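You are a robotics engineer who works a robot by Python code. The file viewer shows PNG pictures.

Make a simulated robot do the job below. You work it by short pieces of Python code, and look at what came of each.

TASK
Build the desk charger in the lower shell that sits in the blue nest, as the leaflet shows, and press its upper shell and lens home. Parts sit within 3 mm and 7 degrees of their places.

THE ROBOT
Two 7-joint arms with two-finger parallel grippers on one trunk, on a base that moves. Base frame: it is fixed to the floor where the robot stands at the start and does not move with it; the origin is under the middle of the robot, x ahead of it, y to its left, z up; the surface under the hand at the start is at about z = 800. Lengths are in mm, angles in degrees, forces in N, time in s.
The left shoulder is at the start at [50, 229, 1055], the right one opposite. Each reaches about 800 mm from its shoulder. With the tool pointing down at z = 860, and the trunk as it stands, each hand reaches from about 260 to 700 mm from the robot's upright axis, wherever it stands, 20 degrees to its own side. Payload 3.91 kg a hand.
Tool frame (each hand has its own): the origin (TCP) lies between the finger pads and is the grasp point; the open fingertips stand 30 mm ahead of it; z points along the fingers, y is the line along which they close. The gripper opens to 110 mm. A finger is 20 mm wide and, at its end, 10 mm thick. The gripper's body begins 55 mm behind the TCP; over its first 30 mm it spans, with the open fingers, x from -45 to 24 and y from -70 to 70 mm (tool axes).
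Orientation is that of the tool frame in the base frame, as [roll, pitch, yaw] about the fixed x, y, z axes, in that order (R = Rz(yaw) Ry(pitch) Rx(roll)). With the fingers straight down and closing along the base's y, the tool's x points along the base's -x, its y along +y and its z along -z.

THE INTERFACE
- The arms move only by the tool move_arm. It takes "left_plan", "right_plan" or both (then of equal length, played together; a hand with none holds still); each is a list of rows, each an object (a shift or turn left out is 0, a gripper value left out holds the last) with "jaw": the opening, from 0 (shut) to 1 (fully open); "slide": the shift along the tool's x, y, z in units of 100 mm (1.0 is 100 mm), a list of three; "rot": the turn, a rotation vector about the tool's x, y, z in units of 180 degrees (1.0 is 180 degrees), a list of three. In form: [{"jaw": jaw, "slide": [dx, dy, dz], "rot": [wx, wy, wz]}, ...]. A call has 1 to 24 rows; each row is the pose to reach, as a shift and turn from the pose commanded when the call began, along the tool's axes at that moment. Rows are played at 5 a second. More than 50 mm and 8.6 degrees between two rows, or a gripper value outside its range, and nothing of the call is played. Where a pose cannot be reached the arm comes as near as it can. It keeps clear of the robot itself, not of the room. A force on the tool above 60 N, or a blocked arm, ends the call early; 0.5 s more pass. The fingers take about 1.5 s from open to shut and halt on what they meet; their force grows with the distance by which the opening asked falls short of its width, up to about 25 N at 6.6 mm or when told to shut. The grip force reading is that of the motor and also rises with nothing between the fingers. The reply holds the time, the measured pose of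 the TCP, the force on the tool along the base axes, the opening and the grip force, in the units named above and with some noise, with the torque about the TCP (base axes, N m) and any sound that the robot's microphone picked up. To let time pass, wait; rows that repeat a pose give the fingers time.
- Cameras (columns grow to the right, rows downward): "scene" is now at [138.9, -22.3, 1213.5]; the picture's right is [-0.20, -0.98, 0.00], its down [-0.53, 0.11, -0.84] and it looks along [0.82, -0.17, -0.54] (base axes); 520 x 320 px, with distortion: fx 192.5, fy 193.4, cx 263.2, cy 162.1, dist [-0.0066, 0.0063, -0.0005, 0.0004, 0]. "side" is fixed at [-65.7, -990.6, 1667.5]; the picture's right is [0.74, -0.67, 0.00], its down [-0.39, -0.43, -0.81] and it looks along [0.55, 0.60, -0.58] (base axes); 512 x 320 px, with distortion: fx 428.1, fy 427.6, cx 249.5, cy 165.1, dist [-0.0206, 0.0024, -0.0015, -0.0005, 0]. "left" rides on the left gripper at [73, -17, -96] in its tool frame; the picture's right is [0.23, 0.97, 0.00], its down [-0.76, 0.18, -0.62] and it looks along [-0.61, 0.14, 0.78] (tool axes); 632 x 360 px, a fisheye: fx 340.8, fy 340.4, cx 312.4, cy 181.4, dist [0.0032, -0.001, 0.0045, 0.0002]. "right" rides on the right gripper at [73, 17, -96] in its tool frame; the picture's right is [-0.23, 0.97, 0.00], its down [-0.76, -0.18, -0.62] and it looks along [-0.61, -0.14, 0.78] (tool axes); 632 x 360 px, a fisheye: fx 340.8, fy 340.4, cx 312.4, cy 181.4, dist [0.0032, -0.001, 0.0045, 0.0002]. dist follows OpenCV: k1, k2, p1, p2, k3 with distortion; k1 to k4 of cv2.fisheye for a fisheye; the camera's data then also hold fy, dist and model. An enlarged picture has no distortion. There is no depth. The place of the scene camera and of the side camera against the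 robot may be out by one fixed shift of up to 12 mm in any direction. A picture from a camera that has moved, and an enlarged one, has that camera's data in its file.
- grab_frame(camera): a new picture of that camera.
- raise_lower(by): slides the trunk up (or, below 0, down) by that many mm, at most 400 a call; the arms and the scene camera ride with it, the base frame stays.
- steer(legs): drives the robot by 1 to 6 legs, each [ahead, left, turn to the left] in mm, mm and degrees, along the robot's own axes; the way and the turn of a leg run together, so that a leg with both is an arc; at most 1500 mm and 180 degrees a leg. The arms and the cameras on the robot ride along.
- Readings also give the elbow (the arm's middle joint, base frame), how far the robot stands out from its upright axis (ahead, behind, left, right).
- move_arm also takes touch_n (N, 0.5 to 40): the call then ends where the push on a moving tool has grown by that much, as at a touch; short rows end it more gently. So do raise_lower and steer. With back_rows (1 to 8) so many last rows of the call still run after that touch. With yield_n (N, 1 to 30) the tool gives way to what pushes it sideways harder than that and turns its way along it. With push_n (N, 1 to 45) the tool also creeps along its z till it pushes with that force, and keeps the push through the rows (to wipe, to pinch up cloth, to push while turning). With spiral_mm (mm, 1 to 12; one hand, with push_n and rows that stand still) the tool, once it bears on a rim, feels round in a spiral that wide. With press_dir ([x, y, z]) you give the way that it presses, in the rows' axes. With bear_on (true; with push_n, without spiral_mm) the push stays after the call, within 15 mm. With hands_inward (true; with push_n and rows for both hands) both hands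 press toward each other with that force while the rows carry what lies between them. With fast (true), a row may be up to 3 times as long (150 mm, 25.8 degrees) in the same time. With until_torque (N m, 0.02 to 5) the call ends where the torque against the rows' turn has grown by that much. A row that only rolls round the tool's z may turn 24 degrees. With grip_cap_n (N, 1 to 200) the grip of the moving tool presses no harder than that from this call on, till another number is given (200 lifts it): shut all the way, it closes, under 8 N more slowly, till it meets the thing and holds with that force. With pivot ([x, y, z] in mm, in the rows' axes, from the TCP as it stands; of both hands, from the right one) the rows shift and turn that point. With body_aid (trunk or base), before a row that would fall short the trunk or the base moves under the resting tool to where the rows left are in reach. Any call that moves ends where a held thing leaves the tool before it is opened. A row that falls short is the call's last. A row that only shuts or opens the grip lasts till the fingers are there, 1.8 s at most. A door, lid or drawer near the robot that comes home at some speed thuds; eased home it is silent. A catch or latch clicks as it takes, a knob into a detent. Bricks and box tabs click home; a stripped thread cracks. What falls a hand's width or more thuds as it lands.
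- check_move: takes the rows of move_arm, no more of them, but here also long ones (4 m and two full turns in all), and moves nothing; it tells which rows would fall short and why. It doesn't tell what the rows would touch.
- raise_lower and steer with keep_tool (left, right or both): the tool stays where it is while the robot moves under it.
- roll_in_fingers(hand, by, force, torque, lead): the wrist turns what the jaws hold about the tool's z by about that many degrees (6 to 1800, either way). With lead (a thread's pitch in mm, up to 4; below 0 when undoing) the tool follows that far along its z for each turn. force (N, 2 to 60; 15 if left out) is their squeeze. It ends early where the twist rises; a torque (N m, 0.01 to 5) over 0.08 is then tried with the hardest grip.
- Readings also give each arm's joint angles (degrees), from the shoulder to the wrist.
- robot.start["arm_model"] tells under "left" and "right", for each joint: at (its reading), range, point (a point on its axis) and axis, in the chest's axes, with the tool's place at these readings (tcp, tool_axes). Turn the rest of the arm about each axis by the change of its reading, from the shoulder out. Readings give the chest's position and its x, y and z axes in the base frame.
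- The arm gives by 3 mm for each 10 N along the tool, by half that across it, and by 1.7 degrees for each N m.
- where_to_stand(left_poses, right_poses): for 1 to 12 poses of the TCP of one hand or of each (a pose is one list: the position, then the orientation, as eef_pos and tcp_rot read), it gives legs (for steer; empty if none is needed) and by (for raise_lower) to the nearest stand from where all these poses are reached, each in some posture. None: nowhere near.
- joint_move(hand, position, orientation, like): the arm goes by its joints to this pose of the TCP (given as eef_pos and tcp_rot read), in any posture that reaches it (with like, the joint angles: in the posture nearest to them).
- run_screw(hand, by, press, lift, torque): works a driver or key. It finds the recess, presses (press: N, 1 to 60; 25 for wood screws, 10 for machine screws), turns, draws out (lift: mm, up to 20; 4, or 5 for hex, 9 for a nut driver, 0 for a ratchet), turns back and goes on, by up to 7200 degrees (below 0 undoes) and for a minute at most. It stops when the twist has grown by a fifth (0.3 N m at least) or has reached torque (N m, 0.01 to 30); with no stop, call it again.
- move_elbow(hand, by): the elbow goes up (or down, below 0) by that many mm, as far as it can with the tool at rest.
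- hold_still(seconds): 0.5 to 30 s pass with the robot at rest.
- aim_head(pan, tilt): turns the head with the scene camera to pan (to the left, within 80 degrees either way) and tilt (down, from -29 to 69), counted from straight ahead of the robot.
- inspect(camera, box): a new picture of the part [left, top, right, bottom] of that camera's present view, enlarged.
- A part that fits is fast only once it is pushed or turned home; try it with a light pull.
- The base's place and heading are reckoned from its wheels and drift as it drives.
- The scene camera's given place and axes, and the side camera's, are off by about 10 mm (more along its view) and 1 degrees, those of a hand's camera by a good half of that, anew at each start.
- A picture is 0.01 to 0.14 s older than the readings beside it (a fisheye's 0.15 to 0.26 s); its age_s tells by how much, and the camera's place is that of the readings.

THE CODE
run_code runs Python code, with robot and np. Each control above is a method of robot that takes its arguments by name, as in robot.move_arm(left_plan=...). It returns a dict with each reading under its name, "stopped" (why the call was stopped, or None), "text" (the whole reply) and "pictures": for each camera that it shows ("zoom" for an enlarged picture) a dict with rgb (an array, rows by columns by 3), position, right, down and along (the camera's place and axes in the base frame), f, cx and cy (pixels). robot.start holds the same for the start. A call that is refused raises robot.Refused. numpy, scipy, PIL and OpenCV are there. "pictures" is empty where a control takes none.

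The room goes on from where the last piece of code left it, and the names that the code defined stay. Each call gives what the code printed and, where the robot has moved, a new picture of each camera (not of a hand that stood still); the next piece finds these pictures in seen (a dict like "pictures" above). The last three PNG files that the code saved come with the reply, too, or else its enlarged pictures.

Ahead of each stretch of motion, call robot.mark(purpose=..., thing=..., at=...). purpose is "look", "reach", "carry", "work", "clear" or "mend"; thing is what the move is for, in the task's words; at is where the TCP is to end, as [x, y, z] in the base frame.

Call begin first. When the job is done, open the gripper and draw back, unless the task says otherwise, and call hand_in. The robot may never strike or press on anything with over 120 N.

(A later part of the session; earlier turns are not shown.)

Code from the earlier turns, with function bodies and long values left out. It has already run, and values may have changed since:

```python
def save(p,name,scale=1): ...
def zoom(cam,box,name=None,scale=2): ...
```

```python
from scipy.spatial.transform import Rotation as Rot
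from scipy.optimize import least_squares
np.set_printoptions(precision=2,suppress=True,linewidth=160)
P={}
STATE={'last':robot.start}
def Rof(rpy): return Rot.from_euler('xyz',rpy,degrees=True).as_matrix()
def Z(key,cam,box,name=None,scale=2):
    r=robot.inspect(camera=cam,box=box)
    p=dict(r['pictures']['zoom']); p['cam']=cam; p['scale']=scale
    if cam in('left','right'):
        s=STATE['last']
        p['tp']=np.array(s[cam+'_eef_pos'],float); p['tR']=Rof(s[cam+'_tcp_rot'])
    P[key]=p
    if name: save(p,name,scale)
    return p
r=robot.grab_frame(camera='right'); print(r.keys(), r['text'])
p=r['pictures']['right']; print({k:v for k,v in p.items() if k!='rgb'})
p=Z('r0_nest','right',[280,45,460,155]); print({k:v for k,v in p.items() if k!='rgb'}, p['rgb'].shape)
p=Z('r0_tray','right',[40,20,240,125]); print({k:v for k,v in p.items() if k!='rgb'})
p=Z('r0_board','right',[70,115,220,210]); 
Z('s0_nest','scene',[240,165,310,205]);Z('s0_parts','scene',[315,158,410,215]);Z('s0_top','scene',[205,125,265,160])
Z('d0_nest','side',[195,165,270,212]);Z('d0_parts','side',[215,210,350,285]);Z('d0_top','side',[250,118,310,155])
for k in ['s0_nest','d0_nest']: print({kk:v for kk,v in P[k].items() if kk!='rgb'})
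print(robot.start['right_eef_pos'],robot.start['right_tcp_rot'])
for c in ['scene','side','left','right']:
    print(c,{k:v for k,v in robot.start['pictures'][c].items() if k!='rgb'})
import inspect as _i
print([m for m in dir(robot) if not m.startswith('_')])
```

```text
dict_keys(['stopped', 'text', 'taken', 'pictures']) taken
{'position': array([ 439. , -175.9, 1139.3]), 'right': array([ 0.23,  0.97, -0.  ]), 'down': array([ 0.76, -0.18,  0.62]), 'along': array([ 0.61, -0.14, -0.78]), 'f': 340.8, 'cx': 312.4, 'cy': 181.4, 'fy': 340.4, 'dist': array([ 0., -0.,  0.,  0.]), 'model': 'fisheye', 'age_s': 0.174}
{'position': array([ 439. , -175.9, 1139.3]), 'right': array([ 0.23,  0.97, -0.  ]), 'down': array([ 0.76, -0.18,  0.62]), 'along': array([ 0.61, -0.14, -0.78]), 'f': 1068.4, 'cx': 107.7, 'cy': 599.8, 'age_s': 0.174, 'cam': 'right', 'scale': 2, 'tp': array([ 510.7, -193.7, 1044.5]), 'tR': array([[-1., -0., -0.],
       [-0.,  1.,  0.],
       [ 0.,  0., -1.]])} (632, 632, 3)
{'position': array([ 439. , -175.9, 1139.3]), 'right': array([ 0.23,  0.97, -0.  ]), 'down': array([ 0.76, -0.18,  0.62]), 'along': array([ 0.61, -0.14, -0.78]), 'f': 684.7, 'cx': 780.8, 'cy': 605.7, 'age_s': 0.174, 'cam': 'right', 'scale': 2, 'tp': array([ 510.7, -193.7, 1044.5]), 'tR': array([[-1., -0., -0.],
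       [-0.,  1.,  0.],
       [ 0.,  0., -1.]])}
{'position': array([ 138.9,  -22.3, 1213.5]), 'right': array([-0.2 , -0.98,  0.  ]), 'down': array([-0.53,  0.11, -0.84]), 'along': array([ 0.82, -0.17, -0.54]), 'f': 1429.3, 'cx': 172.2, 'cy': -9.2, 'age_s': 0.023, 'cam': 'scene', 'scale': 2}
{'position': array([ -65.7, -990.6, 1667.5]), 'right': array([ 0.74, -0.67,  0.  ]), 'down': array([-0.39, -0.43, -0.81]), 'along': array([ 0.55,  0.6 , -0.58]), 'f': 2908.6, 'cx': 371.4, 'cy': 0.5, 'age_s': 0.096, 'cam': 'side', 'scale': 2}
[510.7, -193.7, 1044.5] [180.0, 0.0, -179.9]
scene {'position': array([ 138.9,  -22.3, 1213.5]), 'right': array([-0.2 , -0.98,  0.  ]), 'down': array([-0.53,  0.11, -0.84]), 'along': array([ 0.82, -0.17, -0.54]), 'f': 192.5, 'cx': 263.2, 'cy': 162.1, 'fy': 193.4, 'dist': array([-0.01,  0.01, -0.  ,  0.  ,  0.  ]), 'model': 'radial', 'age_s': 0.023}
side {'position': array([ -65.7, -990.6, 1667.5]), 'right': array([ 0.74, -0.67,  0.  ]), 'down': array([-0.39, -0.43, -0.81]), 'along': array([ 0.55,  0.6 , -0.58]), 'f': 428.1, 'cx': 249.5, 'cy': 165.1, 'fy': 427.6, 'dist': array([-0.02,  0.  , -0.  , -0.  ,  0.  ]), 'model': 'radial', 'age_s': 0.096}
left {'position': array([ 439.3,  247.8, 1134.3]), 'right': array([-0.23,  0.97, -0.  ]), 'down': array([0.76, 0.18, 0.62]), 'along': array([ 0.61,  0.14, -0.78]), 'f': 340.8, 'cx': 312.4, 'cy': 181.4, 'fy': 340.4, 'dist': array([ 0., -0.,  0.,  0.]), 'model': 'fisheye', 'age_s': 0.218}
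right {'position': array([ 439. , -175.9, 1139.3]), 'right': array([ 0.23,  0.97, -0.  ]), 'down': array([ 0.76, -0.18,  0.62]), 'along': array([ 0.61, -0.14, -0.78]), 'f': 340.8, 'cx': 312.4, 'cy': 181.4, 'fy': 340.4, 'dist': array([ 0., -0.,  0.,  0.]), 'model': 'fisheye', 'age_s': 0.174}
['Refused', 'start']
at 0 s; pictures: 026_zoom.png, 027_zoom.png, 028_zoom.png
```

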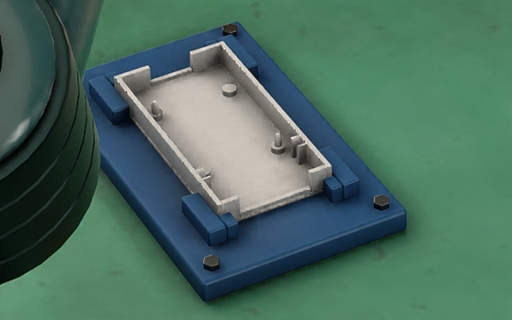

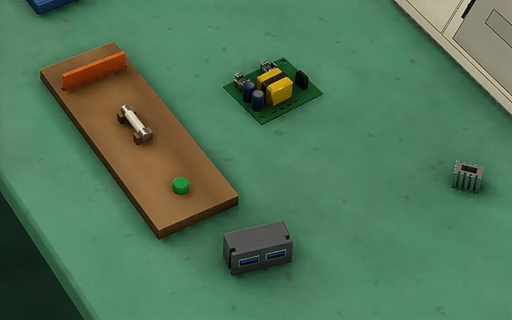

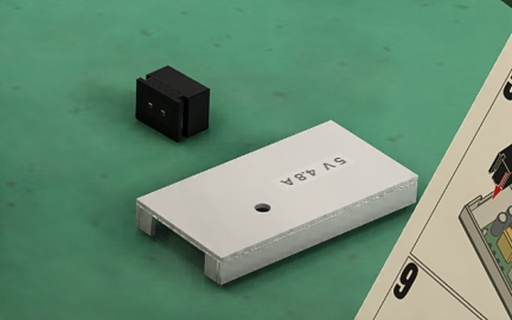

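```python
OBS=[]
def add(key,**kw):
    for n,uv in kw.items():
        OBS[:]=[o for o in OBS if not(o[0]==key and o[1]==n)]
        OBS.append((key,n,np.array(uv,float)))
add('r0_nest',bNR=(127,461),bNL=(1123,473),bFR=(136,943),bFL=(993,956),sNR=(262,583),sNL=(982,589),sFR=(255,908),sFL=(907,918),pNR=(481,620),pNL=(803,636),pFR=(464,852),pFL=(757,841))
add('s0_nest',bFL=(167,184),bFR=(830,204),bNL=(132,437),bNR=(877,460),sFL=(255,186),sFR=(749,201),sNL=(239,356),sNR=(771,372),pFL=(364,244),pFR=(592,228),pNL=(361,337))
add('d0_nest',bFL=(459,55),bFR=(763,399),bNR=(423,520),sFL=(446,83),sNL=(228,153),sNR=(440,412),sFR=(663,332),pFL=(459,175),pFR=(556,266),pNL=(309,203))
add('r0_tray',tNR=(383,544),tNL=(1182,548),tFR=(512,817),tFL=(1217,824),uNL=(279,699),uFL=(333,861),uNR=(191,680),uFR=(254,847),lens=(541,695))
add('s0_parts',tFL=(74,371),tFR=(707,390),tNL=(126,534),tNR=(821,556),cFL=(208,177),cNL=(274,287),cNR=(425,284),uFL=(855,346),uNL=(898,444),uFR=(924,356),uNR=(978,457),hF=(680,71),hR=(717,83),hN=(693,104),hL=(655,91),lens=(674,450))
add('d0_parts',tNL=(80,139),tFL=(228,85),tFR=(476,393),tNR=(317,461),cNL=(446,174),cFL=(567,114),cFR=(646,186),cNR=(524,248),uNL=(447,467),uFL=(567,442),uFR=(585,479),uNR=(463,506),hL=(911,320),hF=(968,330),hR=(962,354),hN=(906,343),lens=(361,366))
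add('r0_board',cNR=(708,444),cNL=(961,430),cFR=(826,698),hN=(241,834),hL=(303,870),hF=(264,914),hR=(201,879),tFR=(227,165))
add('s0_top',oFL=(527,207),oFR=(738,201),oNL=(516,397),oNR=(750,391),oH=(668,320),iFR=(344,246),iNR=(347,280),iNRb=(351,349),ip1=(276,313),ip2=(309,311))
add('d0_top',oNL=(273,399),oFL=(661,240),oFR=(836,352),oNR=(442,516),oH=(525,415),iFR=(419,179),iNR=(359,205),iNRb=(358,284),ip1=(301,208),ip2=(326,224))
CAL={c:np.zeros(6) for c in ['scene','side','left','right']}
def campose(p,cal=None):
    c=(CAL if cal is None else cal)[p['cam']]
    R=np.stack([p['right'],p['down'],p['along']],1)
    U,_,Vt=np.linalg.svd(R); R=U@Vt
    pos=np.array(p['position'],float)+R@c[:3]
    R=R@Rot.from_rotvec(np.radians(c[3:])).as_matrix()
    if 'd' in p:
        pos=pos+p['d'][:3]; R=Rot.from_rotvec(np.radians(p['d'][3:])).as_matrix()@R
    return pos,R
def proj(p,X,cal=None):
    pos,R=campose(p,cal); q=(np.atleast_2d(X)-pos)@R
    s=p['scale']
    uv=np.stack([p['f']*q[:,0]/q[:,2]+p['cx'],p['f']*q[:,1]/q[:,2]+p['cy']],1)
    uv=(uv+0.5)*s-0.5
    return uv if np.ndim(X)>1 else uv[0]
def ray(p,uv,cal=None):
    pos,R=campose(p,cal); s=p['scale']
    u=(np.array(uv,float)+0.5)/s-0.5
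    d=R@np.array([(u[0]-p['cx'])/p['f'],(u[1]-p['cy'])/p['f'],1.0])
    return pos,d/np.linalg.norm(d)
def onz(key,uv,z):
    o,d=ray(P[key],uv); return o+d*(z-o[2])/d[2]
def tri(l):
    A=np.zeros((3,3));b=np.zeros(3)
    for k,uv in l:
        o,d=ray(P[k],uv); M=np.eye(3)-np.outer(d,d); A+=M;b+=M@o
    return np.linalg.solve(A,b)
def BA(level=(),verbose=True):
    names=sorted({o[1] for o in OBS if len({tuple(np.round(P[q[0]]['position'],-1)) for q in OBS if q[1]==o[1]})>1})
    X0=np.array([tri([(k,uv) for k,n,uv in OBS if n==m]) for m in names])
    cams=list(CAL)
    def res(x):
        cal={c:x[6*i:6*i+6] for i,c in enumerate(cams)}
        X=x[24:].reshape(-1,3); D=dict(zip(names,X)); r=[]
        for k,n,uv in OBS:
            if n in D: r+=list((proj(P[k],D[n],cal)-uv)/2.0)
        for c in cams:
            s=(7,0.7) if c in('scene','side') else (3.5,0.4)
            r+=list(cal[c][:3]/s[0])+list(cal[c][3:]/s[1])
        for g in level:
            zs=np.array([D[n][2] for n in g]); r+=list((zs-zs.mean())/0.15)
        return np.array(r)
    x0=np.concatenate([np.concatenate([CAL[c] for c in cams]),X0.ravel()])
    s=least_squares(res,x0,loss='soft_l1')
    for i,c in enumerate(cams): CAL[c]=s.x[6*i:6*i+6]
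    D=dict(zip(names,s.x[24:].reshape(-1,3)))
    if verbose:
        print(CAL)
        for n in names: print(n,D[n],[(k,np.round(proj(P[k],D[n])-uv,1).tolist()) for k,m,uv in OBS if m==n])
    return D
LEV=[['bNR','bNL','bFR','bFL'],['sNR','sNL','sFR','sFL'],['tNR','tNL','tFR','tFL'],['cNR','cNL','cFR','cFL'],['oNR','oNL','oFR','oFL','oH'],['uNR','uNL','uFR','uFL'],['hN','hL','hF','hR']]
D=BA(LEV)
```

```text
{'scene': array([-2.47,  1.58,  2.38,  0.1 ,  0.4 , -0.59]), 'side': array([1.42, 8.87, 0.65, 0.23, 0.09, 0.13]), 'left': array([ 0.,  0., -0., -0., -0.,  0.]), 'right': array([ 0.17,  1.01, -1.77,  0.1 , -0.5 , -0.59])}
bFL [666.47 -90.21 812.9 ] [('r0_nest', [-0.2, -0.5]), ('s0_nest', [-0.6, -0.7]), ('d0_nest', [0.3, 0.4])]
bFR [ 631.01 -239.11  812.88] [('r0_nest', [0.6, 0.4]), ('s0_nest', [1.0, -0.8]), ('d0_nest', [-0.8, 0.5])]
bNL [582.1  -70.4  812.89] [('r0_nest', [-0.1, -0.1]), ('s0_nest', [-0.2, -0.1])]
bNR [ 546.8  -219.11  812.9 ] [('r0_nest', [0.8, -0.1]), ('s0_nest', [0.7, 0.1]), ('d0_nest', [0.5, 0.3])]
cFL [ 645.21 -392.15  798.16] [('s0_parts', [-0.2, -0.4]), ('d0_parts', [-0.2, 0.5])]
cFR [ 638.15 -439.5   798.16] [('d0_parts', [-0.1, 0.6]), ('r0_board', [0.2, 0.1])]
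cNL [ 587.93 -383.35  798.15] [('s0_parts', [0.2, -0.3]), ('d0_parts', [0.5, -1.0]), ('r0_board', [-0.0, -0.5])]
cNR [ 580.54 -430.77  798.16] [('s0_parts', [-0.1, -0.4]), ('d0_parts', [-0.4, 0.7]), ('r0_board', [0.0, 0.1])]
hF [ 655.26 -574.22  813.05] [('s0_parts', [-0.7, -1.8]), ('d0_parts', [-1.3, 0.9]), ('r0_board', [-0.6, 0.4])]
hL [ 645.79 -557.34  813.06] [('s0_parts', [0.2, -2.2]), ('d0_parts', [0.8, -1.7]), ('r0_board', [-0.1, -1.7])]
hN [ 634.92 -563.54  813.09] [('s0_parts', [-0.3, 0.4]), ('d0_parts', [0.4, 0.3]), ('r0_board', [0.1, -0.2])]
hR [ 644.14 -580.42  813.09] [('s0_parts', [0.1, 1.6]), ('d0_parts', [-0.6, 2.4]), ('r0_board', [0.4, 1.4])]
iFR [964.24 -12.08 818.84] [('s0_top', [0.4, 1.0]), ('d0_top', [0.1, -0.9])]
iNR [945.24 -11.94 818.96] [('s0_top', [-0.6, -2.0]), ('d0_top', [-0.1, 1.7])]
iNRb [946.61 -11.12 797.66] [('s0_top', [-0.2, -0.6]), ('d0_top', [-0.1, 0.6])]
ip1 [946.07   7.07 809.99] [('s0_top', [0.1, 0.1]), ('d0_top', [0.0, -0.1])]
ip2 [945.59  -1.48 809.89] [('s0_top', [0.3, 0.7]), ('d0_top', [0.1, -0.7])]
lens [ 486.73 -440.94  812.82] [('r0_tray', [-0.1, 1.1]), ('s0_parts', [0.4, 1.6]), ('d0_parts', [-0.4, -0.7])]
oFL [990.55 -62.3  814.16] [('s0_top', [0.0, 0.3]), ('d0_top', [0.1, -0.1])]
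oFR [ 984.34 -120.3   814.15] [('s0_top', [0.7, 0.2]), ('d0_top', [-0.2, -0.9])]
oH [915.67 -92.58 814.18] [('s0_top', [-0.4, 0.5]), ('d0_top', [0.3, 0.2])]
oNL [880.51 -50.83 814.16] [('s0_top', [0.4, 0.8]), ('d0_top', [0.1, -0.9])]
oNR [ 874.09 -108.35  814.16] [('s0_top', [-0.2, -0.6]), ('d0_top', [-0.1, 0.5])]
pFL [ 632.82 -129.85  815.26] [('r0_nest', [0.2, 0.4]), ('s0_nest', [0.4, 0.4]), ('d0_nest', [-0.2, -0.0])]
pFR [ 620.63 -178.95  822.04] [('r0_nest', [0.8, 2.3]), ('s0_nest', [1.1, 0.5]), ('d0_nest', [-1.6, 1.2])]
pNL [ 593.97 -121.08  821.81] [('r0_nest', [0.8, 0.7]), ('s0_nest', [1.0, 0.1]), ('d0_nest', [-0.5, 0.7])]
sFL [ 648.25 -107.38  823.21] [('r0_nest', [-1.7, -0.9]), ('s0_nest', [-1.9, 0.1]), ('d0_nest', [0.5, -1.4])]
sFR [ 622.35 -215.47  823.23] [('r0_nest', [0.3, -0.8]), ('s0_nest', [-0.4, 0.2]), ('d0_nest', [1.5, 0.4])]
sNL [591.3  -94.24 823.21] [('r0_nest', [-0.3, -0.6]), ('s0_nest', [-0.8, -0.4]), ('d0_nest', [0.6, 0.3])]
sNR [ 566.22 -202.12  823.16] [('r0_nest', [0.5, -0.5]), ('s0_nest', [1.6, -1.6]), ('d0_nest', [-0.4, -0.9])]
tFL [ 553.84 -297.6   806.86] [('r0_tray', [-1.0, 0.0]), ('s0_parts', [-0.9, 0.7]), ('d0_parts', [0.3, -0.7])]
tFR [ 512.36 -473.65  806.86] [('r0_tray', [0.1, -0.7]), ('s0_parts', [-0.7, 0.5]), ('d0_parts', [2.5, -1.4]), ('r0_board', [-0.4, -0.3])]
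tNL [ 491.26 -281.59  806.86] [('r0_tray', [-3.7, 2.0]), ('s0_parts', [-2.5, 1.7]), ('d0_parts', [-2.0, -0.2])]
tNR [ 449.97 -458.13  806.85] [('r0_tray', [-0.5, -0.1]), ('s0_parts', [-0.4, 0.6]), ('d0_parts', [0.7, -1.0])]
uFL [ 510.11 -516.17  818.84] [('r0_tray', [-0.5, 0.9]), ('s0_parts', [0.7, -0.5]), ('d0_parts', [-1.7, -1.3])]
uFR [ 502.42 -532.26  818.9 ] [('r0_tray', [1.2, 0.0]), ('s0_parts', [0.9, -0.1]), ('d0_parts', [-0.1, 0.8])]
uNL [ 472.75 -496.97  818.86] [('r0_tray', [0.3, -0.3]), ('s0_parts', [0.9, -0.5]), ('d0_parts', [0.0, -0.8])]
uNR [ 464.3  -513.57  818.91] [('r0_tray', [0.1, -1.3]), ('s0_parts', [-1.7, -0.1]), ('d0_parts', [1.7, 2.1])]
at 0 s; pictures: none, as the robot has not moved
```

```python
Z('s0_board','scene',[331,167,359,186],'a.png')
Z('d0_board','side',[270,218,306,241],'b.png')
Z('r0_board2','right',[138,122,188,172],'c.png')
for k in ['s0_board','d0_board','r0_board2']: print(P[k]['f'],P[k]['rgb'].shape)
```

```text
3045.7 (321, 520, 3)
5932.6 (320, 512, 3)
2357.6 (632, 632, 3)
at 0 s; pictures: a.png, b.png, c.png
```

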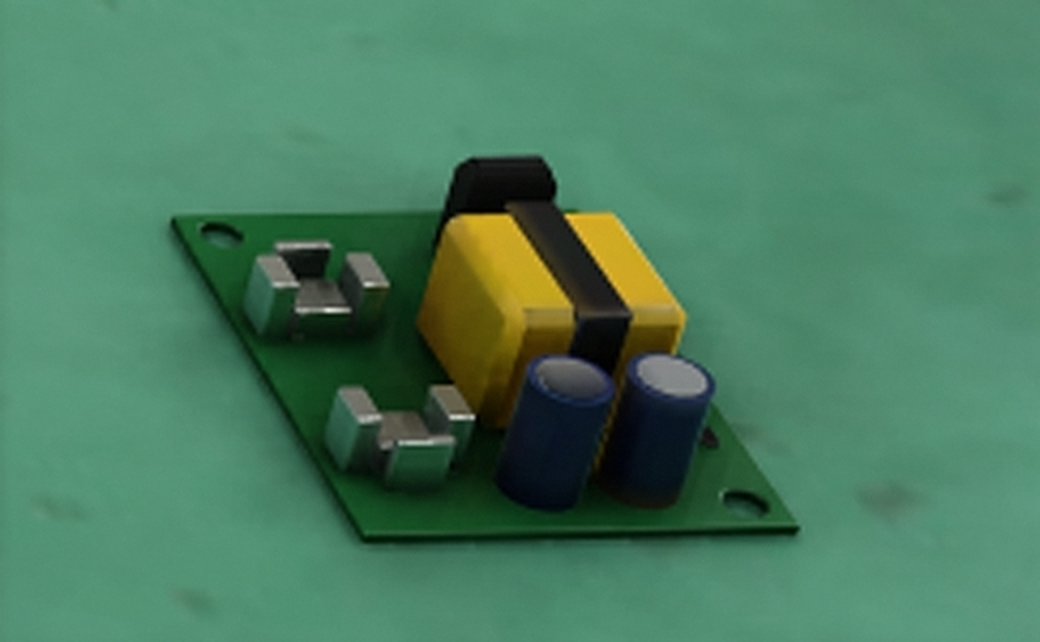

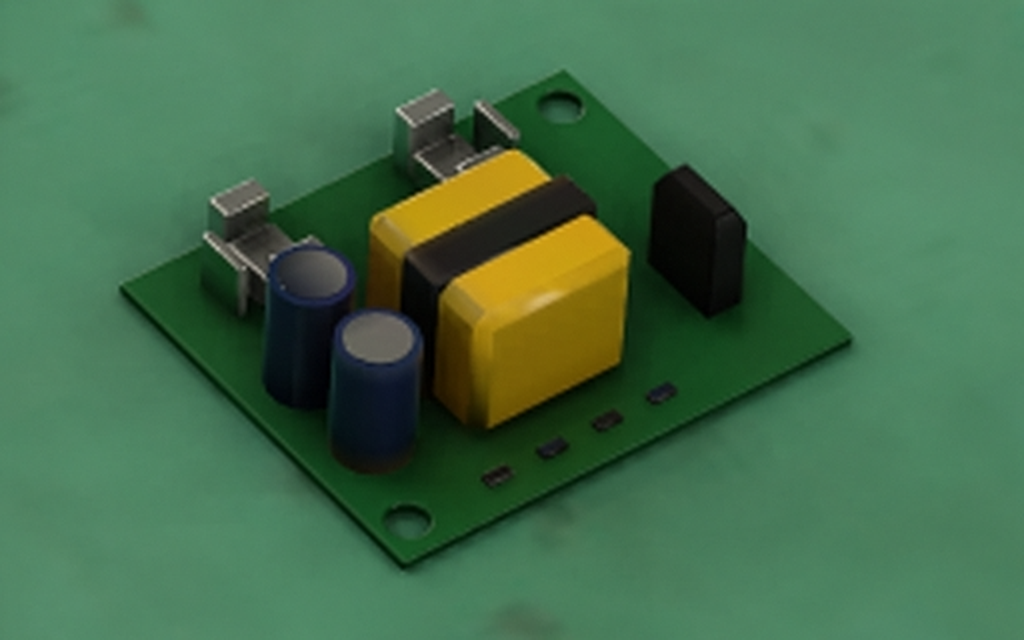

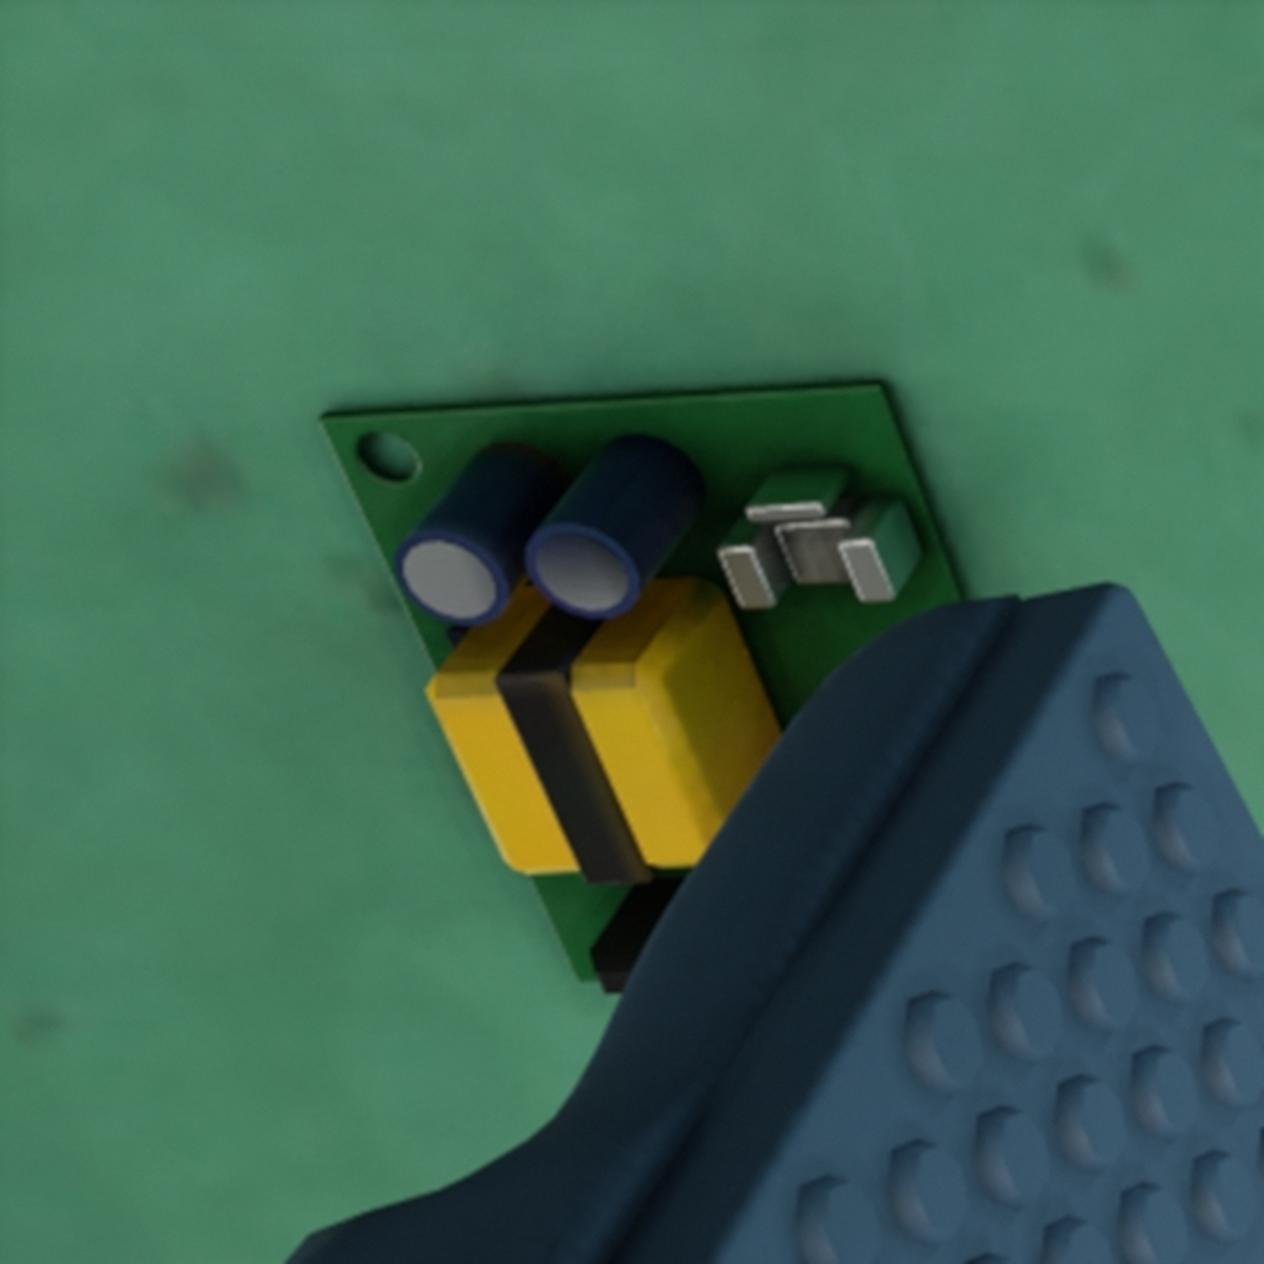

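```python
add('s0_board',cFL=(171,217),cNL=(364,535),cNR=(799,527),choF=(221,235),choN=(744,504),cap1=(571,378),cap2=(671,377),bdNL=(579,318),bdNR=(632,316),bdFL=(507,203),bdFR=(552,202),jFL=(275,272),jNL=(359,404),jNR=(452,403),trT=(505,162))
add('d0_board',cNL=(119,288),cFL=(564,70),cFR=(853,339),cNR=(405,565),choF=(561,106),choN=(408,521),cap1=(312,273),cap2=(377,337),bdNL=(403,257),bdNR=(438,291),bdFL=(566,176),bdFR=(597,205),jFL=(424,107),jNL=(239,197),trT=(702,193))
add('r0_board2',cNR=(320,418),cNL=(881,384),cFR=(581,980),choN=(389,456),cap1=(583,570),cap2=(452,582),bdNL=(568,676),bdNR=(498,679),bdFL=(651,882),bdFR=(588,883),jNL=(866,570),jNR=(748,577))
D=BA(LEV,False)
def frame(c,ang): 
    a=np.radians(ang); return np.array(c,float),np.array([[np.cos(a),-np.sin(a),0],[np.sin(a),np.cos(a),0],[0,0,1]])
cb=np.mean([D[k] for k in ['cFL','cFR','cNL','cNR']],0); v=D['cFL']+D['cFR']-D['cNL']-D['cNR']; ab=np.degrees(np.arctan2(v[1],v[0]))
print(cb,ab); Fb=frame(cb,ab)
def loc(F,X): return (np.array(X)-F[0])@F[1]
def glob(F,x): return F[0]+np.array(x)@F[1].T
for k in 'cFL cFR cNL cNR choF choN cap1 cap2 bdNL bdNR bdFL bdFR jFL jNL jNR trT'.split():
    print(k,loc(Fb,D[k]),[(kk,np.round(proj(P[kk],D[k])-uv,1).tolist()) for kk,m,uv in OBS if m==k])
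zb=cb[2]
for n,k,uv,z in [('tx bottom near-right','d0_board',(482,428),0),('tx bottom far-right','d0_board',(621,362),0),('tx bottom far-left','s0_board',(417,325),0),('tx bottom near-left','s0_board',(490,430),0),('transistor b near-right','d0_board',(710,317),0),('tr b far-right','d0_board',(741,301),0),('tr b near-left','d0_board',(648,259),0)]:
    print(n,loc(Fb,onz(k,uv,zb+z)))
zj=D['jFL'][2]
for n,k,uv in [('jFR','s0_board',(367,271)),('j corners','r0_board2',(838,542)),('','r0_board2',(872,539)),('','r0_board2',(895,599)),('','r0_board2',(861,602)),('jr','r0_board2',(719,549)),('','r0_board2',(752,546)),('','r0_board2',(776,606)),('','r0_board2',(742,609))]:
    print(n,loc(Fb,onz(k,uv,zj)))
cs=np.mean([D[k] for k in ['sFL','sFR','sNL','sNR']],0); v=D['sFR']+D['sNR']-D['sFL']-D['sNL']; a_s=np.degrees(np.arctan2(v[1],v[0]))
Fs=frame(cs,a_s); print(cs,a_s)
for k in 'sFL sFR sNL sNR pFL pFR pNL bFL bFR bNL bNR'.split(): print(k,loc(Fs,D[k]))
Z('r0_f1','right',[150,130,230,210],'a.png')
Z('r0_f2','right',[425,80,505,160],'b.png')
Z('s0_f','scene',[270,100,345,145],'c.png')
```

```text
[ 612.13 -412.21  799.44] -8.784414069545651
cFL [29.01 23.98  0.04] [('s0_parts', [-0.2, -0.8]), ('d0_parts', [0.2, 0.6]), ('s0_board', [-0.7, -0.2]), ('d0_board', [-0.1, 1.2])]
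cFR [ 29.05 -23.98  -0.04] [('d0_parts', [-0.0, 1.4]), ('r0_board', [-1.9, 0.7]), ('d0_board', [-0.3, -0.8]), ('r0_board2', [0.2, -0.0])]
cNL [-29.13  23.99   0.01] [('s0_parts', [0.6, -0.2]), ('d0_parts', [0.3, -0.7]), ('r0_board', [-1.7, -0.0]), ('s0_board', [-0.4, 2.1]), ('d0_board', [1.4, -1.6]), ('r0_board2', [0.3, -0.6])]
cNR [-28.94 -23.99  -0.02] [('s0_parts', [0.1, -0.6]), ('d0_parts', [-0.2, 1.1]), ('r0_board', [-1.3, 1.5]), ('s0_board', [0.4, 0.4]), ('d0_board', [-0.2, -0.6]), ('r0_board2', [0.6, -0.2])]
choF [25.1  19.58  0.38] [('s0_board', [-0.3, -1.1]), ('d0_board', [-0.4, 0.9])]
choN [-25.16 -19.53   0.25] [('s0_board', [0.3, 0.1]), ('d0_board', [-0.2, 0.0]), ('r0_board2', [0.2, 0.3])]
cap1 [-21.86   2.11  15.41] [('s0_board', [-0.0, -0.3]), ('d0_board', [-1.3, 1.4]), ('r0_board2', [0.0, 1.2])]
cap2 [-21.72  -8.9   15.45] [('s0_board', [-0.0, -2.2]), ('d0_board', [0.6, 0.1]), ('r0_board2', [0.3, -1.8])]
bdNL [-13.09  -2.06  16.68] [('s0_board', [-0.8, 0.0]), ('d0_board', [1.8, -1.4]), ('r0_board2', [-0.5, -2.2])]
bdNR [-13.15  -7.93  16.78] [('s0_board', [-0.3, 0.7]), ('d0_board', [1.7, -2.2]), ('r0_board2', [-0.4, -1.4])]
bdFL [ 7.36 -2.46 17.23] [('s0_board', [-0.3, -0.4]), ('d0_board', [0.1, 0.1]), ('r0_board2', [-0.1, -0.3])]
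bdFR [ 7.15 -7.7  17.38] [('s0_board', [2.1, -0.1]), ('d0_board', [-0.7, 0.6]), ('r0_board2', [1.3, 0.8])]
jFL [ 7.95 21.43  7.82] [('s0_board', [-0.2, -0.6]), ('d0_board', [-0.2, 0.5])]
jNL [-16.28  21.22   8.03] [('s0_board', [1.3, -0.4]), ('d0_board', [-0.1, 0.2]), ('r0_board2', [1.0, -0.1])]
jNR [-16.05  10.87   7.69] [('s0_board', [0.2, -0.1]), ('r0_board2', [0.2, -0.0])]
trT [20.49 -8.75 13.05] [('s0_board', [0.4, 1.4]), ('d0_board', [0.4, -1.1])]
tx bottom near-right [-10.65 -13.06   0.  ]
tx bottom far-right [  7.06 -13.47   0.  ]
tx bottom far-left [7.86 3.37 0.  ]
tx bottom near-left [-11.22   2.8    0.  ]
transistor b near-right [ 18.77 -13.41   0.  ]
tr b far-right [ 22.9  -13.36   0.  ]
tr b near-left [18.77 -3.16  0.  ]
jFR [ 7.73 11.01  7.82]
j corners [-18.94  19.6    7.82]
 [-19.04  22.53   7.82]
 [-13.26  22.5    7.82]
 [-13.15  19.55   7.82]
jr [-18.91   9.47   7.82]
 [-19.01  12.32   7.82]
 [-13.22  12.28   7.82]
 [-13.11   9.33   7.82]
[ 605.94 -155.84  824.3 ] -103.21925517363806
sFL [-55.34  29.12   0.01]
sFR [55.34 28.76  0.03]
sNL [-55.15 -29.12   0.01]
sNR [ 55.14 -28.76  -0.04]
pFL [-30.04  19.3   -7.91]
pFR [20.31 18.74 -1.14]
pNL [-29.73 -20.4   -1.38]
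bFL [-76.1   42.87 -10.31]
bFR [ 76.35  42.62 -10.33]
bNL [-76.13 -43.44 -10.32]
bNR [ 76.07 -43.71 -10.3 ]
at 0 s; pictures: a.png, b.png, c.png
```

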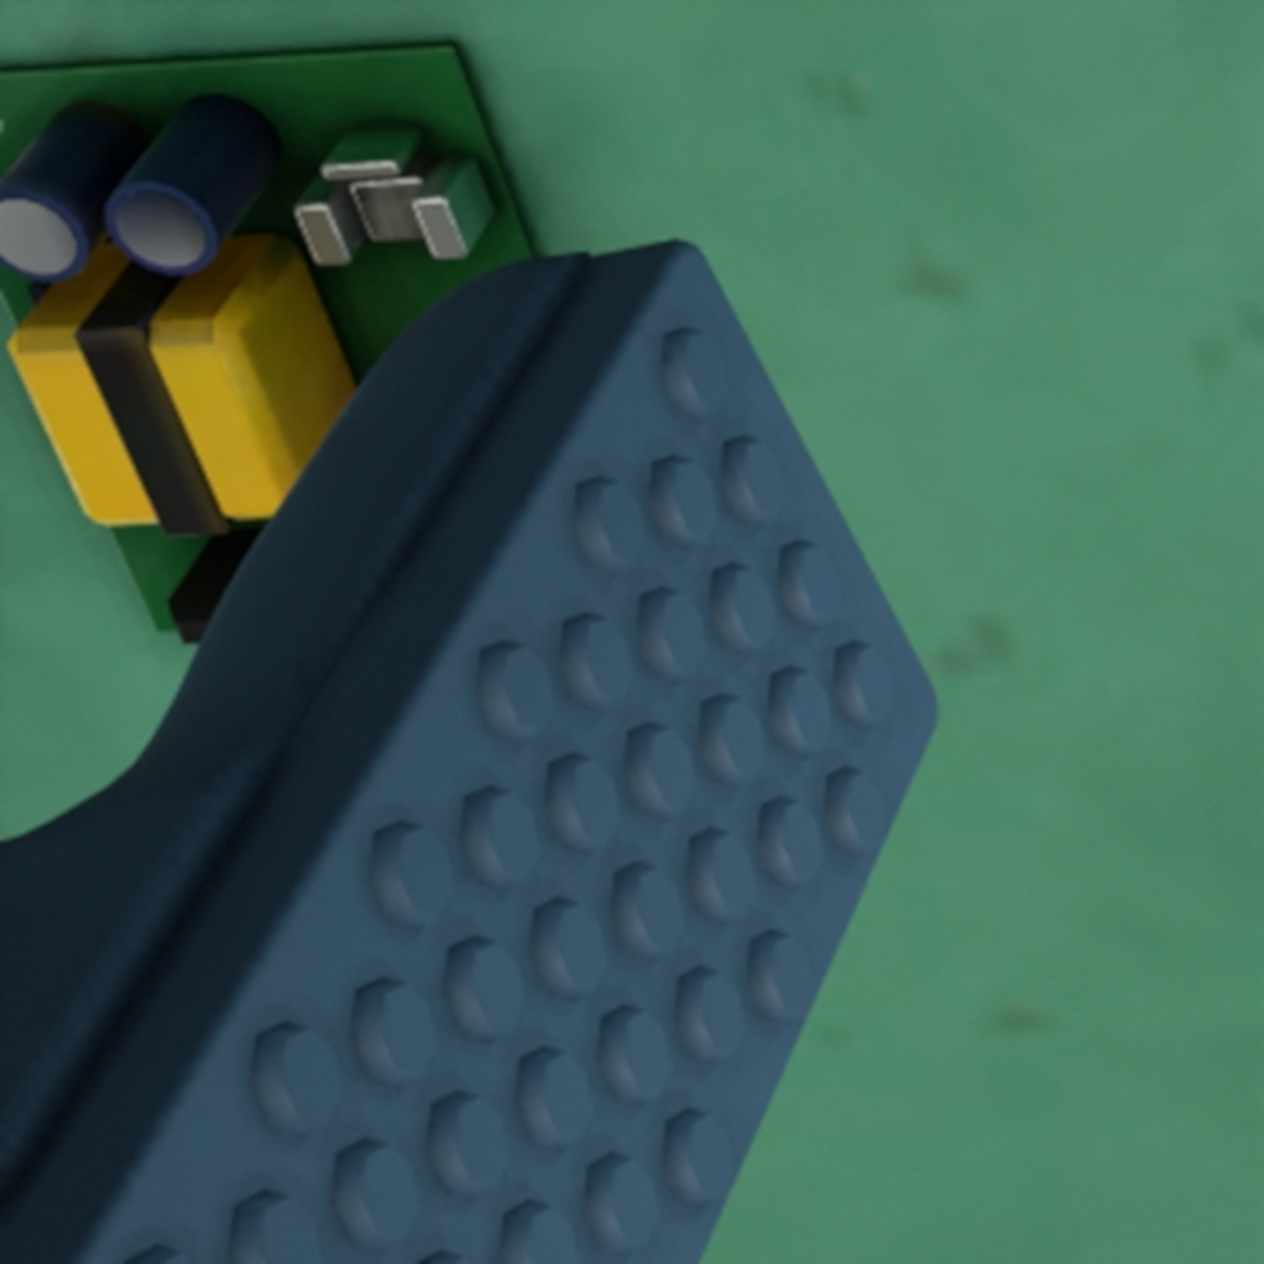

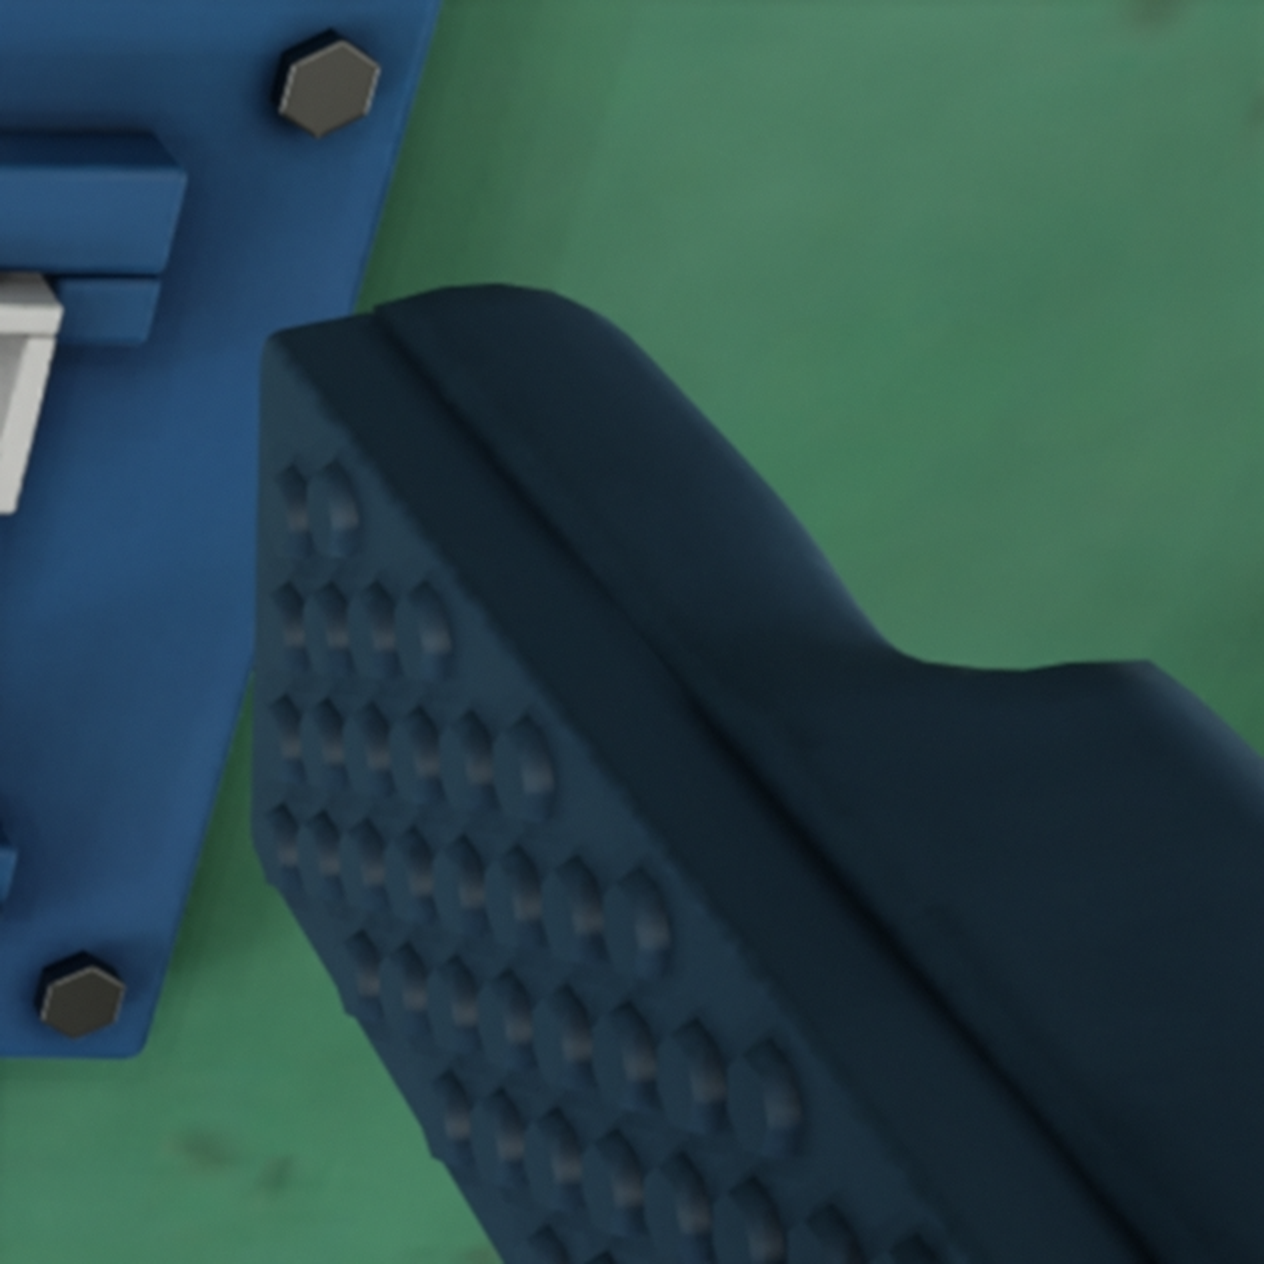

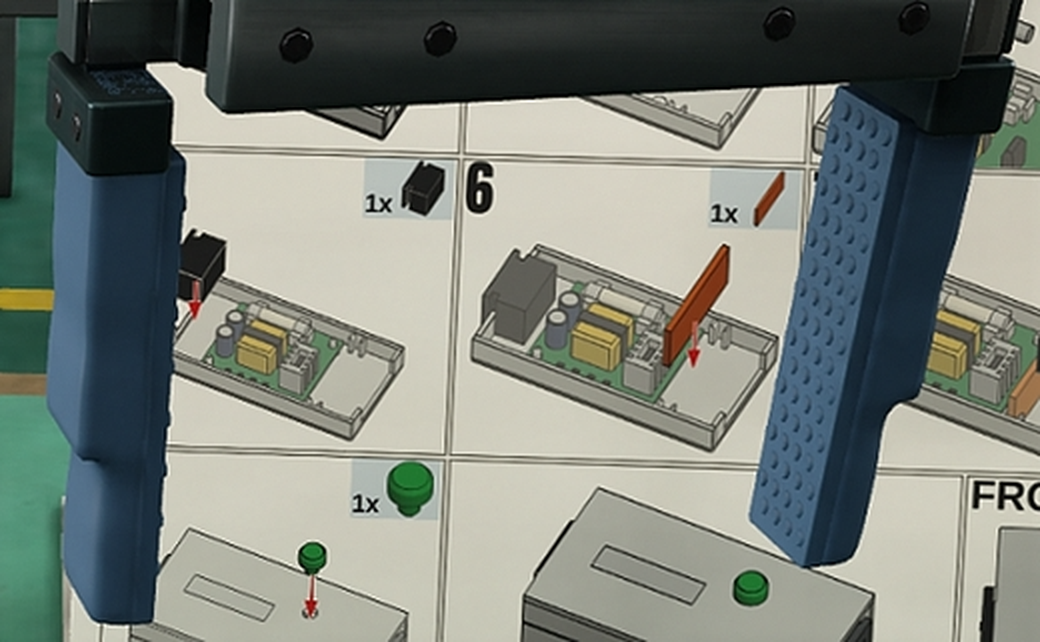

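```python
tp,tR=P['r0_f1']['tp'],P['r0_f1']['tR']
for k,x,uv in [('r0_f1',(10,-55,30),(688,236)),('r0_f1',(-10,-55,30),(942,706)),('r0_f2',(10,55,30),(264,333)),('r0_f2',(-10,55,30),(251,840)),('s0_f',(10,-55,30),(804,568)),('s0_f',(-10,-55,30),(749,517)),('s0_f',(10,55,30),(154,623))]:
    print(k,x,proj(P[k],tp+tR@np.array(x)),uv)
Z('s0_all','scene',[80,60,480,300],'a.png')
Z('d0_all','side',[0,0,512,320],'b.png')
Z('d0_f','side',[200,110,250,165],'c.png')
```

```text
r0_f1 (10, -55, 30) [681.22 214.34] (688, 236)
r0_f1 (-10, -55, 30) [941.61 701.49] (942, 706)
r0_f2 (10, 55, 30) [217.73 315.39] (264, 333)
r0_f2 (-10, 55, 30) [210.47 844.68] (251, 840)
s0_f (10, -55, 30) [804.   568.21] (804, 568)
s0_f (-10, -55, 30) [748.26 516.83] (749, 517)
s0_f (10, 55, 30) [164.72 622.36] (154, 623)
at 0 s; pictures: a.png, b.png, c.png
```

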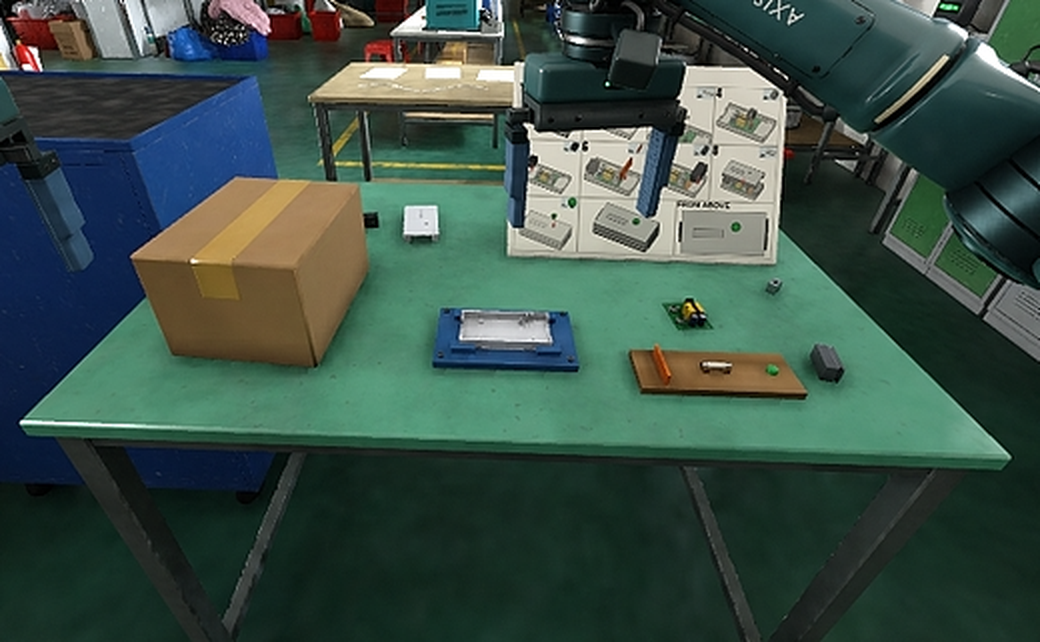

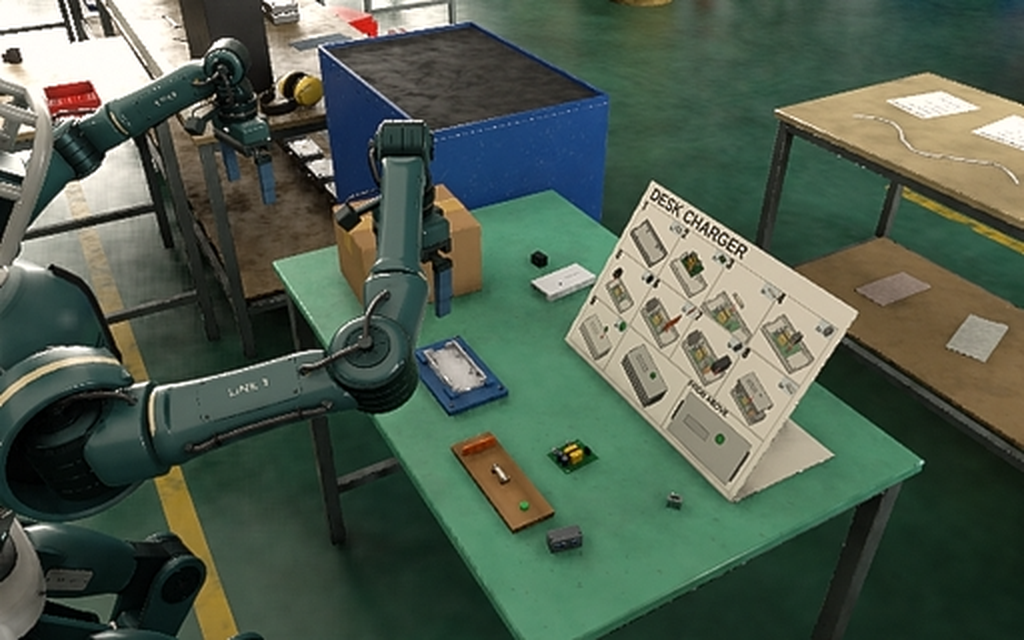

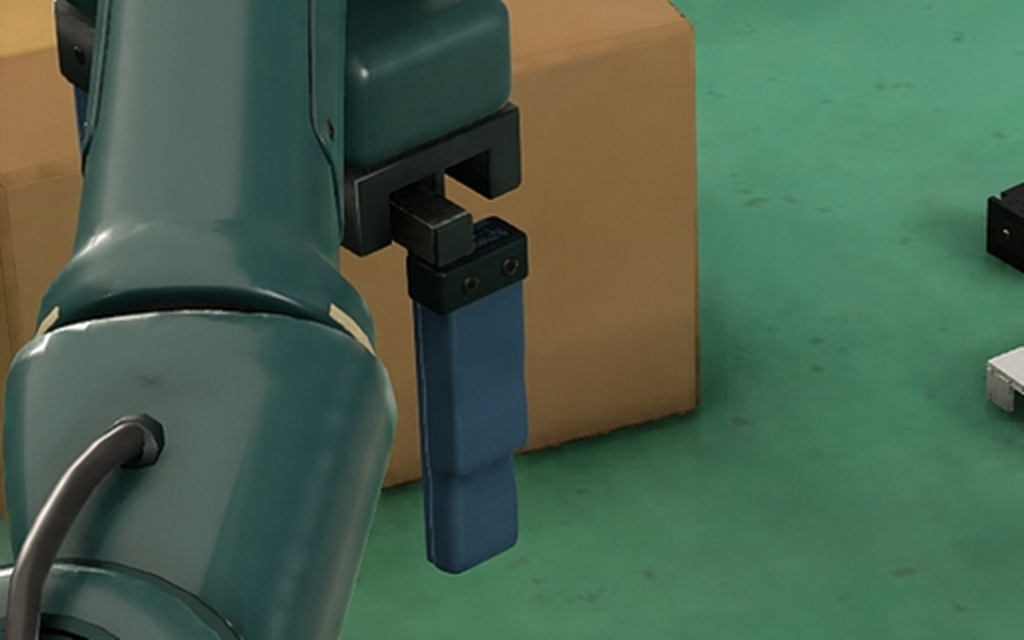

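```python
zt=797.8
for n,k,uv in [('table NL','s0_all',(20,421)),('table NR','s0_all',(1011,457)),('table NL','d0_all',(273,263)),('table FR','d0_all',(923,462)),('table FL','d0_all',(552,190)),('box NR b','s0_all',(316,367)),('box NL b','s0_all',(172,354)),('box FR b','s0_all',(369,271)),('box FR b','d0_all',(482,290)),('leaf L','s0_all',(508,257)),('leaf R','s0_all',(777,264)),('leaf L','d0_all',(565,342)),('leaf R','d0_all',(733,501)),('leaf back R','d0_all',(834,455))]:
    print(n,onz(k,uv,zt))
print('box FR top',tri([('s0_all',(360,184)),('d0_all',(481,223))]))
print('leaf TL',tri([('s0_all',(514,62)),('d0_all',(652,181))]))
print('leaf TR',tri([('s0_all',(784,69)),('d0_all',(859,313))]))
def pose(p,yaw): return [float(p[0]),float(p[1]),float(p[2]),180.0,0.0,float(((yaw+180)+180)%360-180)]
# yaw = heading of the hand's front (-tool x)
print(robot.where_to_stand(right_poses=[pose((955,3,840),-3),pose((932,-85,835),-6)])['text'])
print(robot.where_to_stand(left_poses=[pose((955,3,840),-3),pose((932,-85,835),-6)])['text'])
print(robot.where_to_stand(right_poses=[pose((612,-415,840),-9),pose((606,-150,860),-103),pose((645,-569,835),30),pose((487,-515,835),65),pose((500,-378,840),77)])['text'])
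```

```text
table NL [578.1  364.59 797.8 ]
table NR [ 345.94 -606.24  797.8 ]
table NL [572.33 360.34 797.8 ]
table FR [ 976.27 -759.43  797.8 ]
table FL [1205.09  213.3   797.8 ]
box NR b [603.97  72.66 797.8 ]
box NL b [659.02 243.29 797.8 ]
box FR b [805.46   7.26 797.8 ]
box FR b [810.59   9.03 797.8 ]
leaf L [ 808.29 -212.42  797.8 ]
leaf R [ 711.04 -630.28  797.8 ]
leaf L [ 806.75 -209.89  797.8 ]
leaf R [ 711.85 -618.5   797.8 ]
leaf back R [ 895.07 -665.44  797.8 ]
box FR top [807.43   5.65 940.16]
leaf TL [ 952.24 -246.24 1065.39]
leaf TR [ 855.95 -655.3  1062.36]
legs: [[300.0, 150.0, 0.0], [0.0, 0.0, 30.0]]
by: 0.0
legs: [[300.0, -75.0, 0.0], [0.0, 0.0, -30.0]]
by: 0.0
legs: [[150.0, -150.0, 0.0]]
by: 0.0
at 0 s; pictures: scene, side
```

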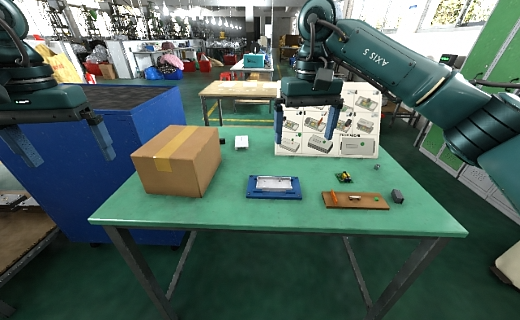

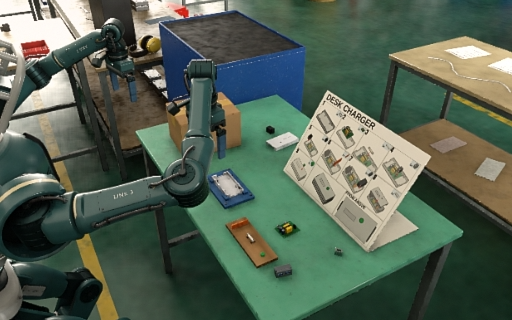

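```python
Z('d0_body','side',[0,130,170,320],'a.png')
AM=robot.start['arm_model']
def fk(hand,q,allp=False):
    m=AM[hand]; R=np.eye(3); t=np.zeros(3); pts=[]
    for i in range(7):
        a=np.array(m['axis'][i]); a=a/np.linalg.norm(a); p=np.array(m['point'][i])
        pts.append(R@p+t)
        Ri=Rot.from_rotvec(a*np.radians(q[i]-m['at'][i])).as_matrix()
        t=R@(p-Ri@p)+t; R=R@Ri
    T=np.array(m['tool_axes']).T
    pos=R@np.array(m['tcp'])+t
    return (pos,R@T,np.array(pts)) if allp else (pos,R@T)
for h in ['left','right']:
    pts=fk(h,AM[h]['at'],True)[2]
    print(h,np.linalg.norm(pts[3]-pts[1]),np.linalg.norm(pts[5]-pts[3]),np.linalg.norm(pts[5]-pts[1]))
    q=np.array(AM[h]['at']); 
    for e in [2,10,20,30,45,60,90,120,144]:
        q[3]=e; pts=fk(h,q,True)[2]; print(e,round(np.linalg.norm(pts[5]-pts[1])),end='; ')
    print()
```

```text
left 310.5841270895858 300.70334218295613 495.4584341799017
2 611; 10 611; 20 608; 30 600; 45 579; 60 548; 90 460; 120 340; 144 227; 
right 310.6419321340891 300.7492144628145 495.51328942824534
2 611; 10 611; 20 608; 30 600; 45 579; 60 548; 90 460; 120 340; 144 227;
at 0 s; pictures: a.png
```

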